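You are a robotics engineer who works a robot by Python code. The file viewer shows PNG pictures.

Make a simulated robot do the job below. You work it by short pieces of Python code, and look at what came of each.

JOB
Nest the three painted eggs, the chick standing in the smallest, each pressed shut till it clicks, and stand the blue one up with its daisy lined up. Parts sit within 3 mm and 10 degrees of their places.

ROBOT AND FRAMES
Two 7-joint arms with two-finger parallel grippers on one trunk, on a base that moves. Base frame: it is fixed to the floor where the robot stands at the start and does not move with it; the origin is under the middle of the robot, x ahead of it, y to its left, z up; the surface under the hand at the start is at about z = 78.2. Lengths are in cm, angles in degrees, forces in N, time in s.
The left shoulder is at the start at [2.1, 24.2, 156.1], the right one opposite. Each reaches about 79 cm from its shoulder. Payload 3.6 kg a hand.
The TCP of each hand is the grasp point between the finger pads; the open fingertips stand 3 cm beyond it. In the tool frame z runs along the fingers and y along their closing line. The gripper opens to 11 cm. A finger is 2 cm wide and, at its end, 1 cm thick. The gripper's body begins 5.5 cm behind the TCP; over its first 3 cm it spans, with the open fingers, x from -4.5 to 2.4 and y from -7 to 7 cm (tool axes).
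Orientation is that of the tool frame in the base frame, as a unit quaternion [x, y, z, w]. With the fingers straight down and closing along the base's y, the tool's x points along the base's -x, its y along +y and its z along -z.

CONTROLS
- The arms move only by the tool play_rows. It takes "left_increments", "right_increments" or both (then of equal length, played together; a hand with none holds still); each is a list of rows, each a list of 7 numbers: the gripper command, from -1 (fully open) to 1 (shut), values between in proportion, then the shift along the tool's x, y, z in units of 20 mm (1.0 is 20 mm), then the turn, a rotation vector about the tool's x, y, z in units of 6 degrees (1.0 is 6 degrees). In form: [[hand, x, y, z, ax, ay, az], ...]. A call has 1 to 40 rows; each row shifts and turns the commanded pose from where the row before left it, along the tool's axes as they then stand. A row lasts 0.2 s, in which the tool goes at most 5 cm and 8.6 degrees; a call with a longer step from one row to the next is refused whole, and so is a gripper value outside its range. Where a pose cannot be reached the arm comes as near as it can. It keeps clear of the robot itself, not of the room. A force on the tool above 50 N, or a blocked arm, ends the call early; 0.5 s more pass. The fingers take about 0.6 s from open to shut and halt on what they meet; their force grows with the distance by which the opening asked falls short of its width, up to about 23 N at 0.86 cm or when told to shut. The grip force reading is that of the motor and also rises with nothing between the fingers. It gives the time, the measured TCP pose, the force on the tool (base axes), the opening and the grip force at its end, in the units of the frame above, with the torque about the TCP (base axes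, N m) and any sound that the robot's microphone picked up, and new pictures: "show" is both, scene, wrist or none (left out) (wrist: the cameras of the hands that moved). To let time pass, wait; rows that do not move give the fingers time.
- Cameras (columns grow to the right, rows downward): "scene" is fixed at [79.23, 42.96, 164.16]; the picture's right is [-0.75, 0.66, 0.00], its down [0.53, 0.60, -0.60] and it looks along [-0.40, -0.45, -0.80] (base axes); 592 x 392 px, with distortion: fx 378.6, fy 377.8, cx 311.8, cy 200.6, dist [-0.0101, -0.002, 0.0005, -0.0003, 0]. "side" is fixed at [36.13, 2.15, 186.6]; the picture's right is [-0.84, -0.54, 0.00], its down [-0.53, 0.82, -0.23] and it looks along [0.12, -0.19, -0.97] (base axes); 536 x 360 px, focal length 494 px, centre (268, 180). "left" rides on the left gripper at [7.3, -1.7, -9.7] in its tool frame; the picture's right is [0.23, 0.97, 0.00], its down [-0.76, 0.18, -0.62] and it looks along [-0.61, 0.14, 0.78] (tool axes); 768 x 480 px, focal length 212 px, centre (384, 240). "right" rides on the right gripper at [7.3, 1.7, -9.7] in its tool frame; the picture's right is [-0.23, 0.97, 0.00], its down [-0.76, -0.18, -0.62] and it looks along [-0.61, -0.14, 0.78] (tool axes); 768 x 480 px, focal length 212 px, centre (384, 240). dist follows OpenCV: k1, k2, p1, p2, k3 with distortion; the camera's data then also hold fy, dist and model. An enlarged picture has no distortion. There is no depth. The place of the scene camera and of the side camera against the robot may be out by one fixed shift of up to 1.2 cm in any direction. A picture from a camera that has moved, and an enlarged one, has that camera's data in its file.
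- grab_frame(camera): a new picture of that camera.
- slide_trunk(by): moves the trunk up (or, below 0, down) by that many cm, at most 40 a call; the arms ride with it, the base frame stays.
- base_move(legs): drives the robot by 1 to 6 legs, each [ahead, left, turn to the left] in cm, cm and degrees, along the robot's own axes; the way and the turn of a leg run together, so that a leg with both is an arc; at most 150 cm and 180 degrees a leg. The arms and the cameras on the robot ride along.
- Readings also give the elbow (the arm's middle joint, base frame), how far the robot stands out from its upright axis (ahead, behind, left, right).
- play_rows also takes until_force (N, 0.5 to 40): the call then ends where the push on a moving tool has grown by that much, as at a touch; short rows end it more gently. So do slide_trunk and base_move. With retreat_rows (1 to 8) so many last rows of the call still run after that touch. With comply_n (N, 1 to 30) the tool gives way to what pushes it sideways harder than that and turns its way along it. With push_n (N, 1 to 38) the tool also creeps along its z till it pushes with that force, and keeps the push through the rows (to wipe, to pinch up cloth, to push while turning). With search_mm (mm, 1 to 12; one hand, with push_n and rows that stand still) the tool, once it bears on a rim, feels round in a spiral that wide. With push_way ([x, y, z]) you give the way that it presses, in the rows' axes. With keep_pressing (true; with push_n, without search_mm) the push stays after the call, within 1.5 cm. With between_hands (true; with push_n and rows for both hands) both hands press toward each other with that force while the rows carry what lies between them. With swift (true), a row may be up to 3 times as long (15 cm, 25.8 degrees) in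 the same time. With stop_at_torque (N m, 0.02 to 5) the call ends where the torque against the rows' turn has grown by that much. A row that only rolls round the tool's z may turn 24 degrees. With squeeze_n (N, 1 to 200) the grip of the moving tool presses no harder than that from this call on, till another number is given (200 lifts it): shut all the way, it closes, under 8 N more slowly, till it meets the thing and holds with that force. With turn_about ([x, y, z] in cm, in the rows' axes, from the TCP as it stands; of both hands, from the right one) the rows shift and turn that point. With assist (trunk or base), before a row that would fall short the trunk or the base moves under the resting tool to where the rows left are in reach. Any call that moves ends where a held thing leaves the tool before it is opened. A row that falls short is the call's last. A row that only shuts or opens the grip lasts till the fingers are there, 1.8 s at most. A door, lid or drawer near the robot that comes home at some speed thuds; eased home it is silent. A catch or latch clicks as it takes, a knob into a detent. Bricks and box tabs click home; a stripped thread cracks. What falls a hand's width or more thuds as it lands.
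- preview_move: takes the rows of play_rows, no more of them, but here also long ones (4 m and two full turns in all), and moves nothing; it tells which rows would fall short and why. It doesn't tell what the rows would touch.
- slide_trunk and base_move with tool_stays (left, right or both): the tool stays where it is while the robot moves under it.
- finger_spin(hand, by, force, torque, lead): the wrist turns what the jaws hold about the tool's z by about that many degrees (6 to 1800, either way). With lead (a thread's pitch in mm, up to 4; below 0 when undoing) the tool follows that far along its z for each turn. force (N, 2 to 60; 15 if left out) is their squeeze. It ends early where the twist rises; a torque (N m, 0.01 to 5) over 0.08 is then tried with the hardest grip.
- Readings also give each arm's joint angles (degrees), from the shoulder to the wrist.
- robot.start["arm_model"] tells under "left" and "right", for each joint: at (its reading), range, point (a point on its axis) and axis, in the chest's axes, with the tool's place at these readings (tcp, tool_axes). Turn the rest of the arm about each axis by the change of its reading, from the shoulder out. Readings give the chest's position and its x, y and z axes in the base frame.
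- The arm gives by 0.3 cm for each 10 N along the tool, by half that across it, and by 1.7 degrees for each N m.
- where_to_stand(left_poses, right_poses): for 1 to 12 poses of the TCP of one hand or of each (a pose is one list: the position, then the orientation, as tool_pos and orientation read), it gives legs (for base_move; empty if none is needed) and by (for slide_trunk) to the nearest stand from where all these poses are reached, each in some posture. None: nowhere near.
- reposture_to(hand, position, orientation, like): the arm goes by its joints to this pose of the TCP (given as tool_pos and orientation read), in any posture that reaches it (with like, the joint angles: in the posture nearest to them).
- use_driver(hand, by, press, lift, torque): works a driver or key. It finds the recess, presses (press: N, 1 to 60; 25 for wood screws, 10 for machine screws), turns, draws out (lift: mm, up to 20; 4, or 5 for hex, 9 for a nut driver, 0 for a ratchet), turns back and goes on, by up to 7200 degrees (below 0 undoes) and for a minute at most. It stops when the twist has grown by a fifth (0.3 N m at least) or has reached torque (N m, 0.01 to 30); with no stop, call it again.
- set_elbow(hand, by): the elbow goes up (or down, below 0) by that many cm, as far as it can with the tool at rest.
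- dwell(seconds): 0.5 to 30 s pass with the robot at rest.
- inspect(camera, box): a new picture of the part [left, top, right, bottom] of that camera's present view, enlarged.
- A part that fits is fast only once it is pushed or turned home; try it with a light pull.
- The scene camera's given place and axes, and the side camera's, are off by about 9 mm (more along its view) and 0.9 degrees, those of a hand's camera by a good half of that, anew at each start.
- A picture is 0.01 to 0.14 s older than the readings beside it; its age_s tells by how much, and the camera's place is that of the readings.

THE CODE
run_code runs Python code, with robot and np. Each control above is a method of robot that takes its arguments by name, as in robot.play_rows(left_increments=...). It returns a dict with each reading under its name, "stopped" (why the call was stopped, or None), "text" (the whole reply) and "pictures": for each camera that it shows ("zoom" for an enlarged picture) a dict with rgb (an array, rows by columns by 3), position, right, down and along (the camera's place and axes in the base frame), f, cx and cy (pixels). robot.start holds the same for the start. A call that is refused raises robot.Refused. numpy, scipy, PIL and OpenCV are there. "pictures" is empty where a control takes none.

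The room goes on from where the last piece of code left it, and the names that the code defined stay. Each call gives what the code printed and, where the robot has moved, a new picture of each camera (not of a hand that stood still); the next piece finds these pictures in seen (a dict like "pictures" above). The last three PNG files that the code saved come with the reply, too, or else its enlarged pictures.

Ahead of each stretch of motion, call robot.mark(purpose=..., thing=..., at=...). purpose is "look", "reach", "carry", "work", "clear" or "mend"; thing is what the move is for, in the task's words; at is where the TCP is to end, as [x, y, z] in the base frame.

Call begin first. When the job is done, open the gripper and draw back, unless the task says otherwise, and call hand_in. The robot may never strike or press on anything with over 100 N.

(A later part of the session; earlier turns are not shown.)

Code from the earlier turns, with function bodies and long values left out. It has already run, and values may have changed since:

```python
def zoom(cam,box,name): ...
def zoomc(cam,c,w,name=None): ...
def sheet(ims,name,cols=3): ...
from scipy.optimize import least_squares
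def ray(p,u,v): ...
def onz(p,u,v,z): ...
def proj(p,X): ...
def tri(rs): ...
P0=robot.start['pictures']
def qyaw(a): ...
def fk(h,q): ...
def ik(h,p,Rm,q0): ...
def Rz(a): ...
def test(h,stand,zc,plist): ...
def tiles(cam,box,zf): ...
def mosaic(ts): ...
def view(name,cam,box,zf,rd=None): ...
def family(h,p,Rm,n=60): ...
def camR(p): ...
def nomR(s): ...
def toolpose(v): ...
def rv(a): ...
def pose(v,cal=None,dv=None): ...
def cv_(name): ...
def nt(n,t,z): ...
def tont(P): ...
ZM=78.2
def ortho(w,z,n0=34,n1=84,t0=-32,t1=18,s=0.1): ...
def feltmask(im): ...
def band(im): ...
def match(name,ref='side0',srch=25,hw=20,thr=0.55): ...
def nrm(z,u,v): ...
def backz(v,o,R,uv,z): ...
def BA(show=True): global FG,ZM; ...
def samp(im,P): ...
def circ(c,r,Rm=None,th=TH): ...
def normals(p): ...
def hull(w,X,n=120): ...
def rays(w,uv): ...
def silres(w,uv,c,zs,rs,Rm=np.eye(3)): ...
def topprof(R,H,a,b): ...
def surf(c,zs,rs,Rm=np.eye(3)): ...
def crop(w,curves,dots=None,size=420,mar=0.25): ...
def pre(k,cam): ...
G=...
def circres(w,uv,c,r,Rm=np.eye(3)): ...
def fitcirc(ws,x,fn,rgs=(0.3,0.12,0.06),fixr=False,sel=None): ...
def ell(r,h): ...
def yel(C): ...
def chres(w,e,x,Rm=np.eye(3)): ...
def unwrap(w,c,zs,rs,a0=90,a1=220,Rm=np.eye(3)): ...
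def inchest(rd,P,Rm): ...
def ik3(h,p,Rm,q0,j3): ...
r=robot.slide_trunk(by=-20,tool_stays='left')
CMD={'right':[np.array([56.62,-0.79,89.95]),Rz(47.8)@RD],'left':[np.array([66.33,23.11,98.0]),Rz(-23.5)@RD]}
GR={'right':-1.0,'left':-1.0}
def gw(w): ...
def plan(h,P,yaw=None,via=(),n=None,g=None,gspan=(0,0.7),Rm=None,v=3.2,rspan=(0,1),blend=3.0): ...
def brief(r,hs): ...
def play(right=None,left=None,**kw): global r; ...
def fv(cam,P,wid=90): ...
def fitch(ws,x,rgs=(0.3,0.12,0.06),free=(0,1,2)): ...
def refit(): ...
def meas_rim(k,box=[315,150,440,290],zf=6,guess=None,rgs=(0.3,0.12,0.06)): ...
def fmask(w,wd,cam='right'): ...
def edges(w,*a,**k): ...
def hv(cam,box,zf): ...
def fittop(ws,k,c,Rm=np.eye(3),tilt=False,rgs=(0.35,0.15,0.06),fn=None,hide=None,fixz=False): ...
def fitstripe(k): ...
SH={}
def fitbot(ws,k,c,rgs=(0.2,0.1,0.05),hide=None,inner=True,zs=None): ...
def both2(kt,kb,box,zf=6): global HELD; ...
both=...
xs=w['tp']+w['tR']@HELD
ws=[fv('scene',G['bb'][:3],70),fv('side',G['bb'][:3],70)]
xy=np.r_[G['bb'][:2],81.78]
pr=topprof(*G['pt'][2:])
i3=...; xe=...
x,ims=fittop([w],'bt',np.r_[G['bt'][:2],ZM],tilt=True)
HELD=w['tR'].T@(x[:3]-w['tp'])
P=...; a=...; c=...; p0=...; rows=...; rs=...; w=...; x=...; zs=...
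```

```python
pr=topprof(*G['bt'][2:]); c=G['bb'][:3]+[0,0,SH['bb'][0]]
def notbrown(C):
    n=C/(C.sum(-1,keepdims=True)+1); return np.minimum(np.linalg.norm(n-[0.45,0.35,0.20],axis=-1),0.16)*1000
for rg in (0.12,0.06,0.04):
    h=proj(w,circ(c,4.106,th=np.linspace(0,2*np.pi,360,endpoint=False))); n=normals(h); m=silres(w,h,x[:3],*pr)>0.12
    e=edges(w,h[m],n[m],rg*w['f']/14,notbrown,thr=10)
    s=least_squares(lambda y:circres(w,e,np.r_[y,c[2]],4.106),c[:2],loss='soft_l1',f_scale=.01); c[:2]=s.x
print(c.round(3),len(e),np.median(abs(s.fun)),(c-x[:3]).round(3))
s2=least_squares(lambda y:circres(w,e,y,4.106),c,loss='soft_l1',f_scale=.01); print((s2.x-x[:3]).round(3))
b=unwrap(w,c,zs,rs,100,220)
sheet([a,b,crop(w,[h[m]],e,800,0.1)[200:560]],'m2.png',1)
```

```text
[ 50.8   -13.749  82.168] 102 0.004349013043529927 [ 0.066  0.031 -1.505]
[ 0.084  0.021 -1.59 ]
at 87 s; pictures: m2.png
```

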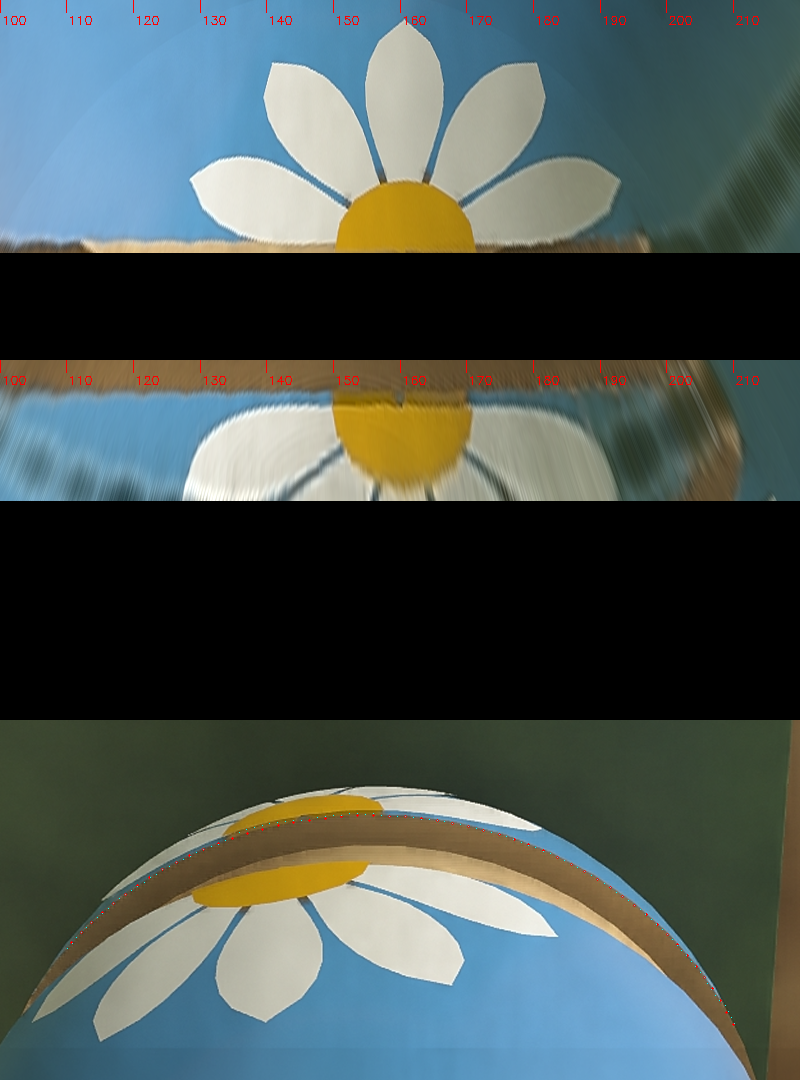

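```python
p0=CMD['right'][0]; P=p0+[0.04,0.02,-1.72]
robot.mark(purpose='work',thing='the blue egg',at=P.tolist())
play(right=plan('right',P,yaw=-15.3,via=[p0+[0.04,0.02,-0.3]],n=8,rspan=(0,0.3)),until_force=8)
w=hv('right',[312,135,445,315],5.7); q=fv('scene',G['bb'][:3],75)
x,i1=fittop([w],'bt',w['tp']+w['tR']@HELD,tilt=True,rgs=(0.1,0.06,0.04))
sheet([w['rgb'],q['rgb']],'m1.png',2)
```

```text
right cmd [ 50.79 -13.7   86.17] err [-0.01 -0.07  0.09] [-0.02 -0.11  0.01]
stopped: None
time_s: 88.7
right_tool_pos: [50.78, -13.77, 86.26]
right_orientation: [0.133, 0.991, 0.0, 0.001]
right_force: [0.1, 0.9, 1.9]
right_wrist_torque: [0.01, -0.04, -0.01]
right_gripper_width: 7.9
right_gripper_force: 15.2
right_joint angles: [93.8, 21.4, -113.8, 113.8, 98.8, -81.3, 110.7]
right_elbow: [39.78, -38.27, 116.62]
right joints allow a turn about the tool's z of: [60.0, -280.0]
chest position: [24.01, 4.82, 119.98]
heard: snap
bt [ 50.81 -13.79  82.14   0.21   0.7 ] 0.0051 213 tcp [ 50.85 -13.81  86.25] tool [ 0.044 -0.002  4.103] axis in tool deg [-0.7  0. ]
at 89 s; pictures: scene, right, side, m1.png
```

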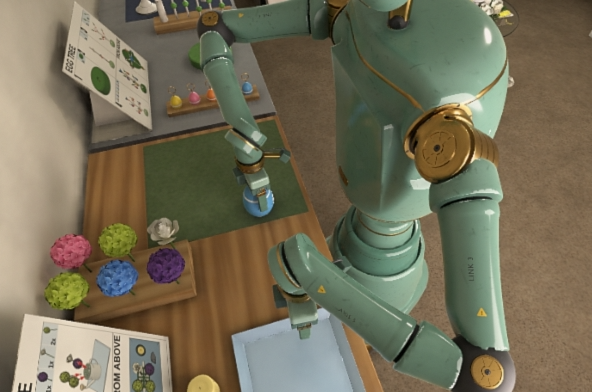

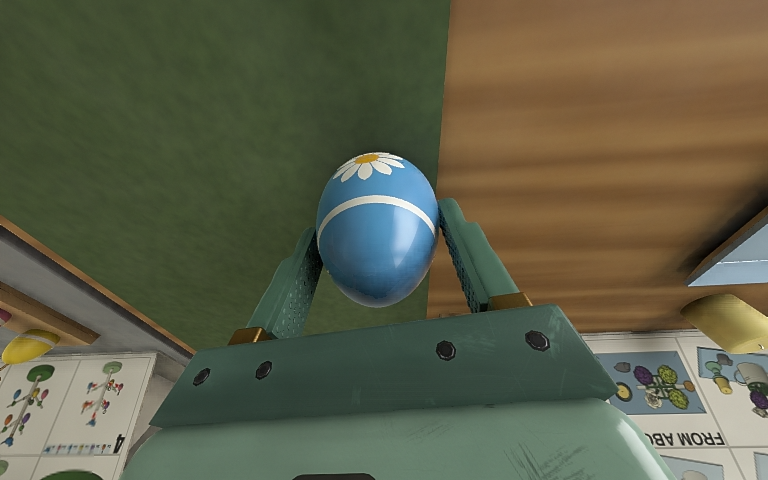

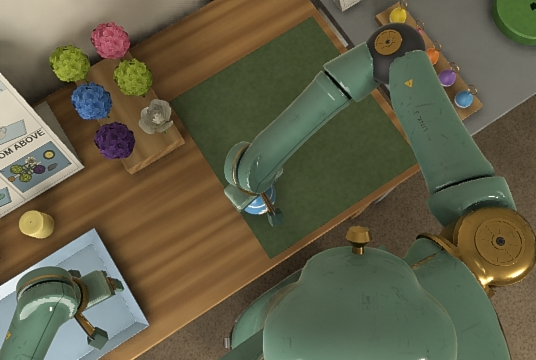

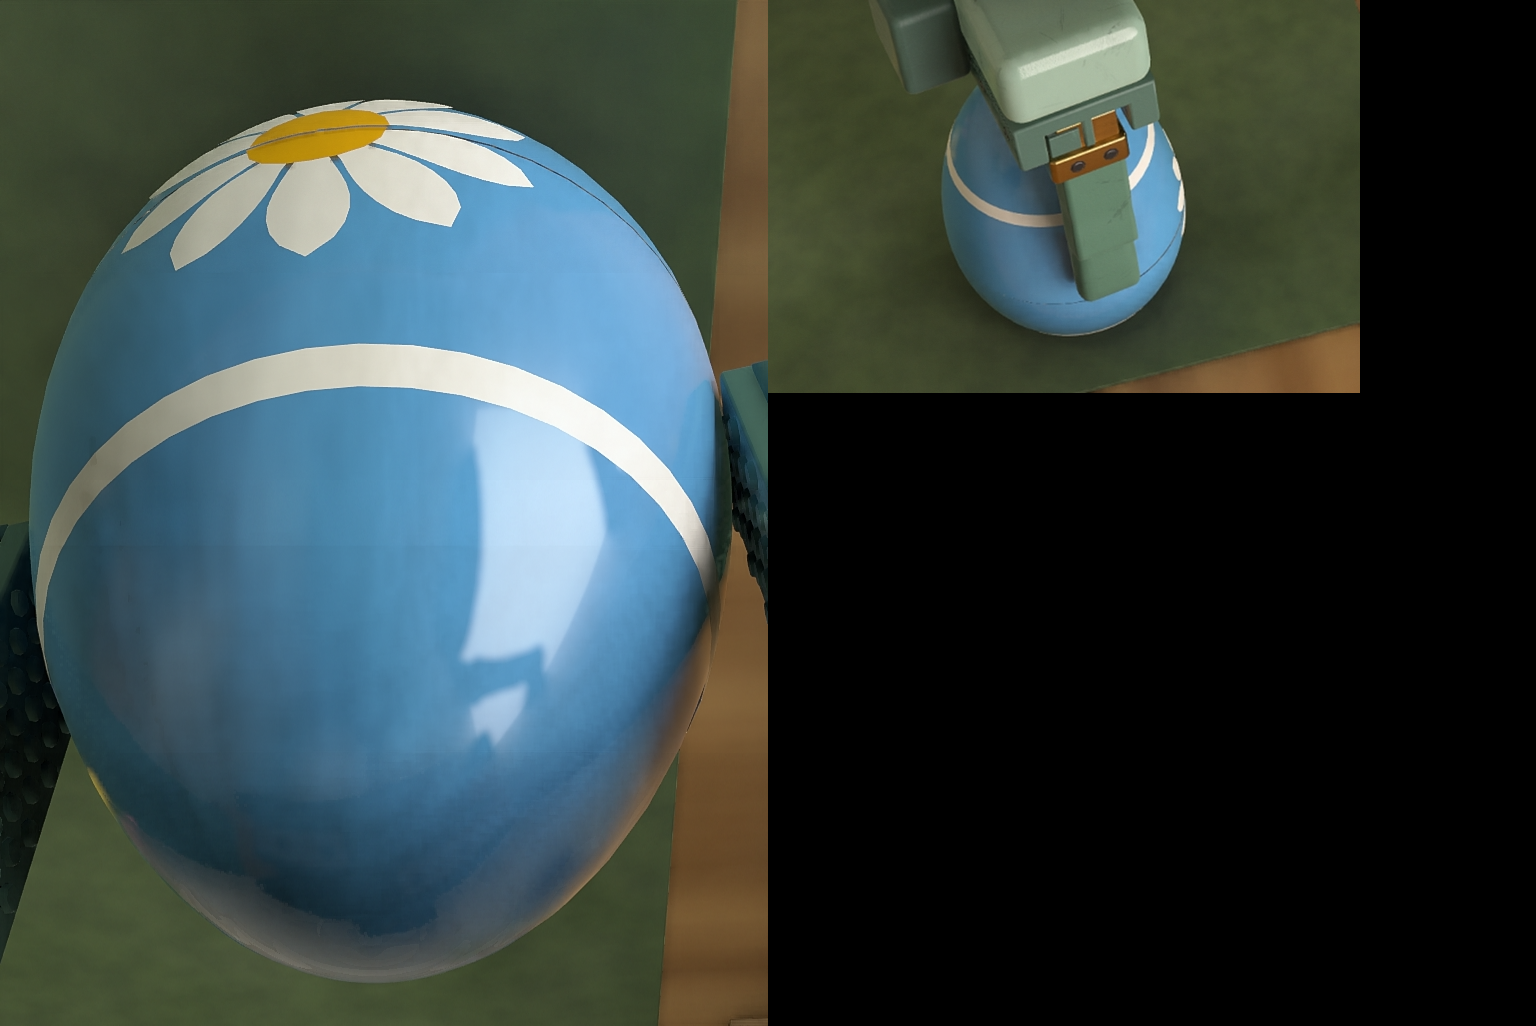

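```python
p0=CMD['right'][0]
robot.mark(purpose='work',thing='the blue egg',at=(p0+[0,0,0.7]).tolist())
play(right=plan('right',p0+[0,0,0.7],n=3))
w=hv('right',[312,135,445,220],5.7); q=fv('scene',G['bb'][:3],75)
sheet([w['rgb'],q['rgb']],'m1.png',2)
```

```text
right cmd [ 50.79 -13.7   86.87] err [ 0.17 -0.02  0.12] [0.   0.   0.01]
stopped: None
time_s: 90.1
right_tool_pos: [50.96, -13.72, 86.99]
right_orientation: [0.133, 0.991, 0.0, 0.0]
right_force: [0.1, -0.1, -0.5]
right_wrist_torque: [0.0, -0.01, 0.02]
right_gripper_width: 7.9
right_gripper_force: 15.2
right_joint angles: [94.7, 21.6, -113.5, 114.3, 99.9, -81.6, 110.7]
right_elbow: [39.99, -38.36, 116.74]
right joints allow a turn about the tool's z of: [60.0, -290.0]
chest position: [24.02, 4.81, 119.98]
at 90 s; pictures: scene, right, side, m1.png
```

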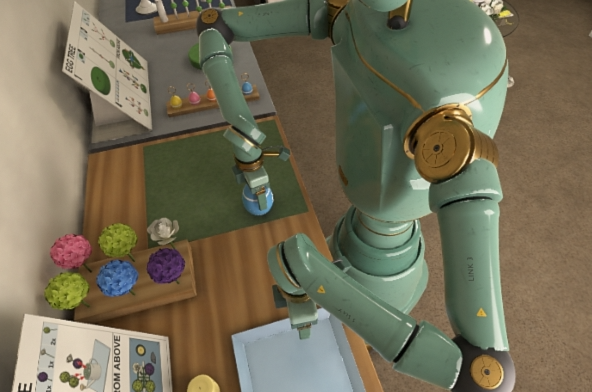

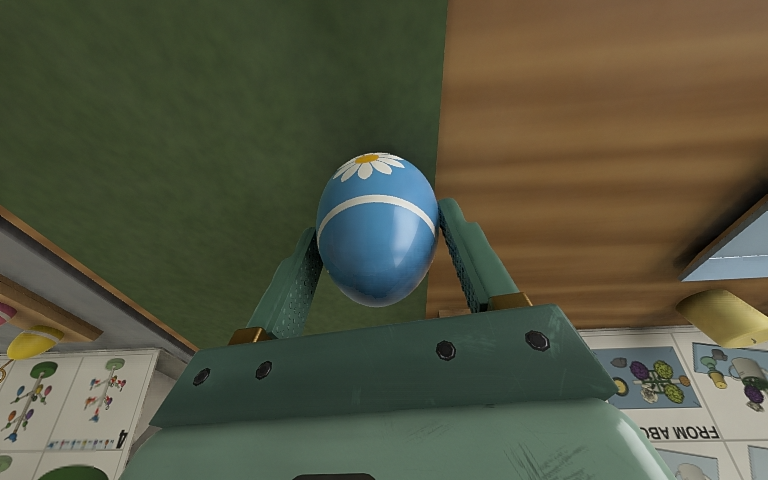

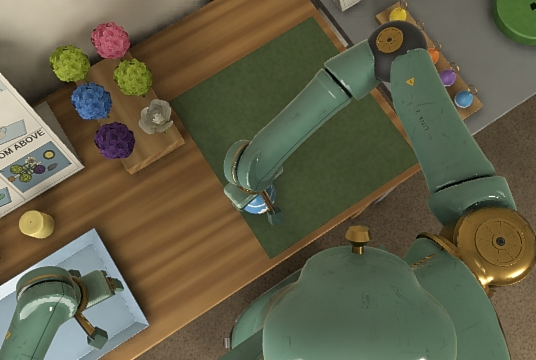

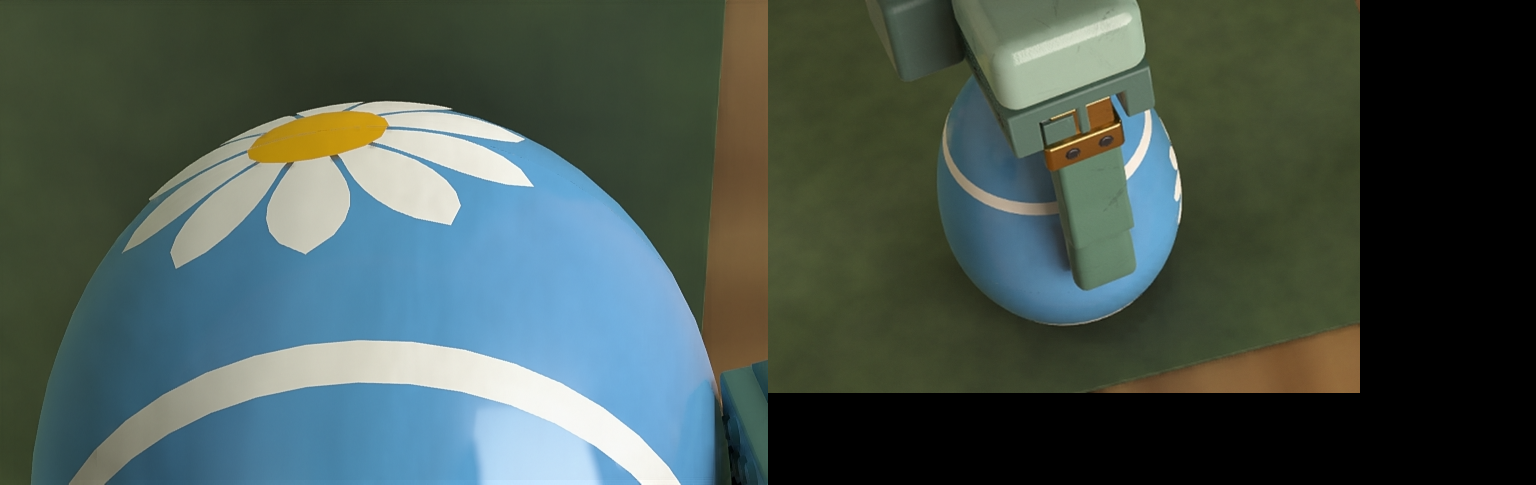

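```python
p0=CMD['right'][0]
robot.mark(purpose='carry',thing='the blue egg',at=(p0+[0,0,-0.7]).tolist())
play(right=plan('right',p0+[0,0,-0.7],n=4),until_force=4)
if r['right_tool_pos'][2]<86.45:
    p0=CMD['right'][0]; P=nt(52,-12,98)
    robot.mark(purpose='clear',thing='the blue egg',at=P.tolist())
    GR['right']=-1.0
    play(right=[[-1,0,0,0,0,0,0]]+plan('right',P,via=[np.r_[p0[:2],97.5]],blend=3))
ws=[fv('scene',G['bb'][:3]+[0,0,1],80),fv('side',G['bb'][:3]+[0,0,1],80)]
xe,i3=fittop(ws,'bt',G['bb'][:3]+[0.05,0,-0.606],tilt=True,rgs=(0.2,0.1,0.05))
sheet([q['rgb'] for q in ws],'m1.png',2)
a=robot.grab_frame(camera='side')['pictures']['side']['rgb']; b=robot.grab_frame(camera='scene')['pictures']['scene']['rgb']
sheet([P0['side']['rgb'],a,P0['scene']['rgb'],b],'m2.png',2)
```

```text
right cmd [ 50.79 -13.7   86.17] err [ 0.1   0.01 -0.  ] [-0.02 -0.11  0.01]
stopped: None
time_s: 91.3
right_tool_pos: [50.89, -13.69, 86.17]
right_orientation: [0.133, 0.991, 0.0, 0.001]
right_force: [0.7, -0.6, -0.3]
right_wrist_torque: [-0.01, -0.02, 0.02]
right_gripper_width: 7.9
right_gripper_force: 15.2
right_joint angles: [93.8, 21.2, -113.8, 113.6, 98.9, -81.2, 110.7]
right_elbow: [39.84, -38.14, 116.45]
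right joints allow a turn about the tool's z of: [60.0, -280.0]
chest position: [24.01, 4.81, 119.98]
right cmd [ 42.9  -31.74  98.  ] err [-0.05 -0.08  0.07] [-0.02 -0.11  0.13]
stopped: None
time_s: 94.9
right_tool_pos: [42.85, -31.82, 98.07]
right_orientation: [0.132, 0.991, 0.0, 0.001]
right_force: [0.0, 0.2, 0.1]
right_wrist_torque: [-0.02, -0.02, 0.0]
right_gripper_width: 11.0
right_gripper_force: 0.0
right_joint angles: [112.8, 63.4, -112.8, 131.3, 116.9, -93.9, 86.5]
right_elbow: [20.27, -48.92, 122.79]
right joints allow a turn about the tool's z of: [90.0, -270.0]
chest position: [24.01, 4.81, 119.98]
bt [ 50.91 -13.72  82.18   0.35   0.19] 0.0089 528
at 95 s; pictures: scene, right, side, m1.png, m2.png
```

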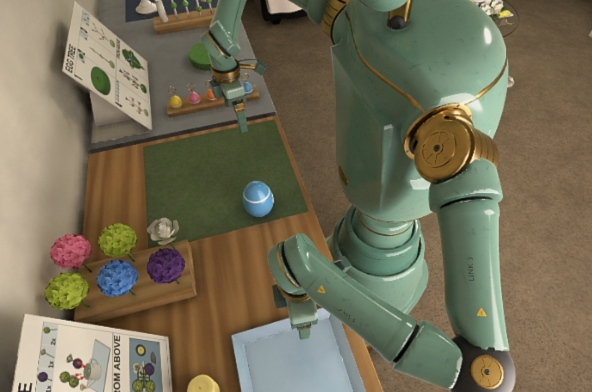

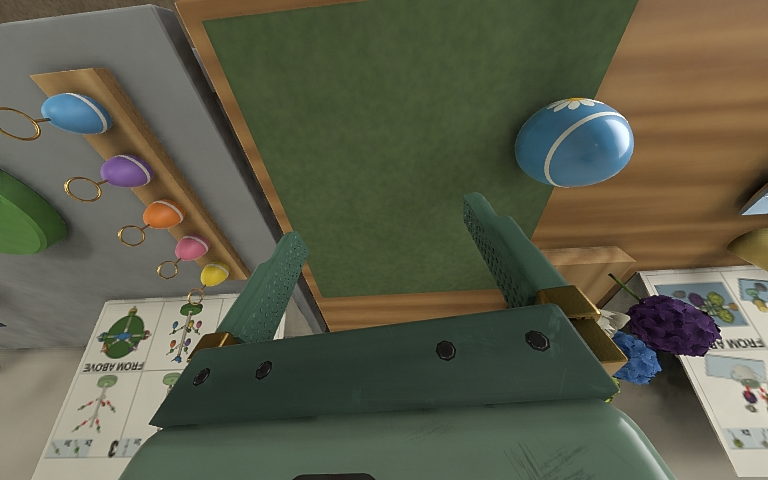

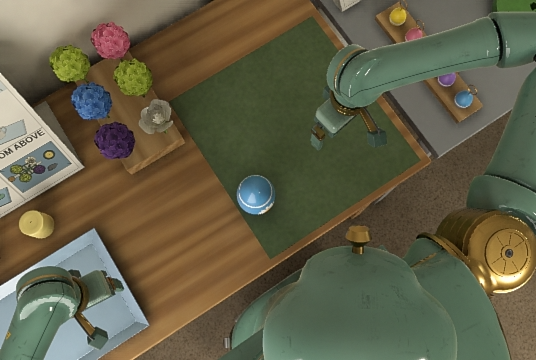

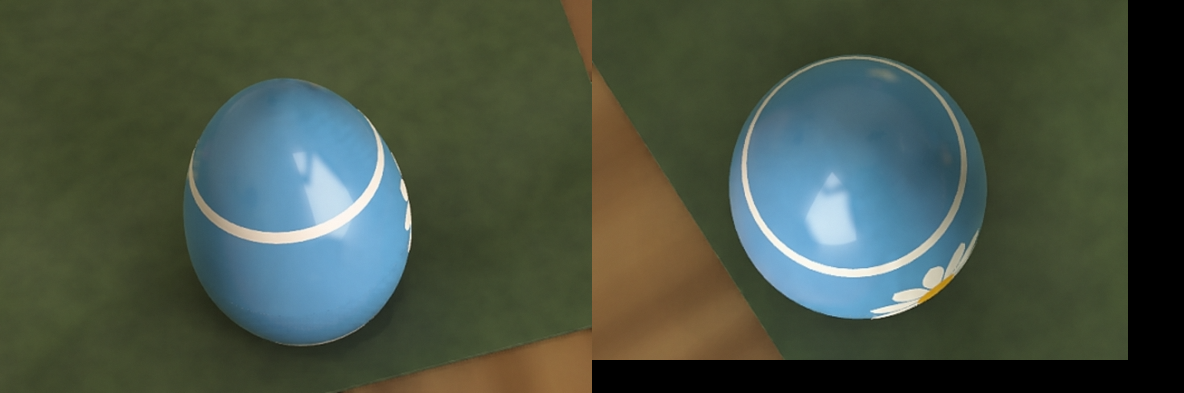

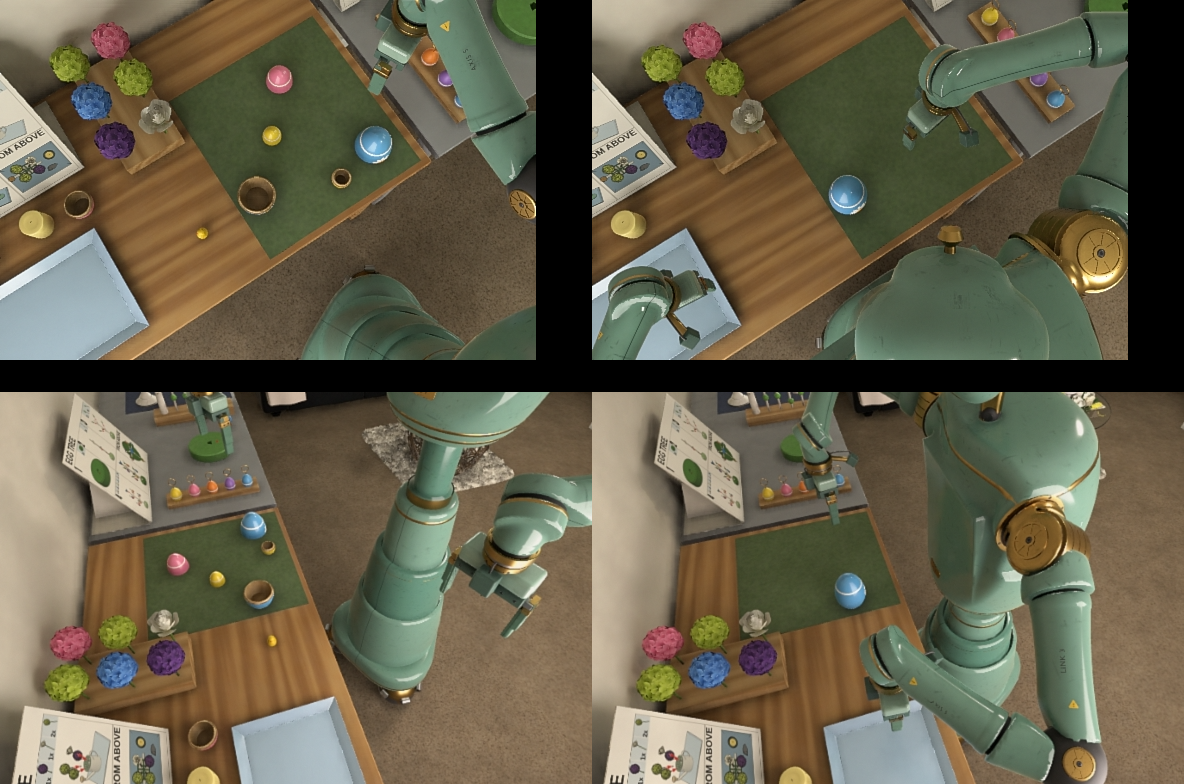

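Request:
hand_in()

```text
Handed in.
```

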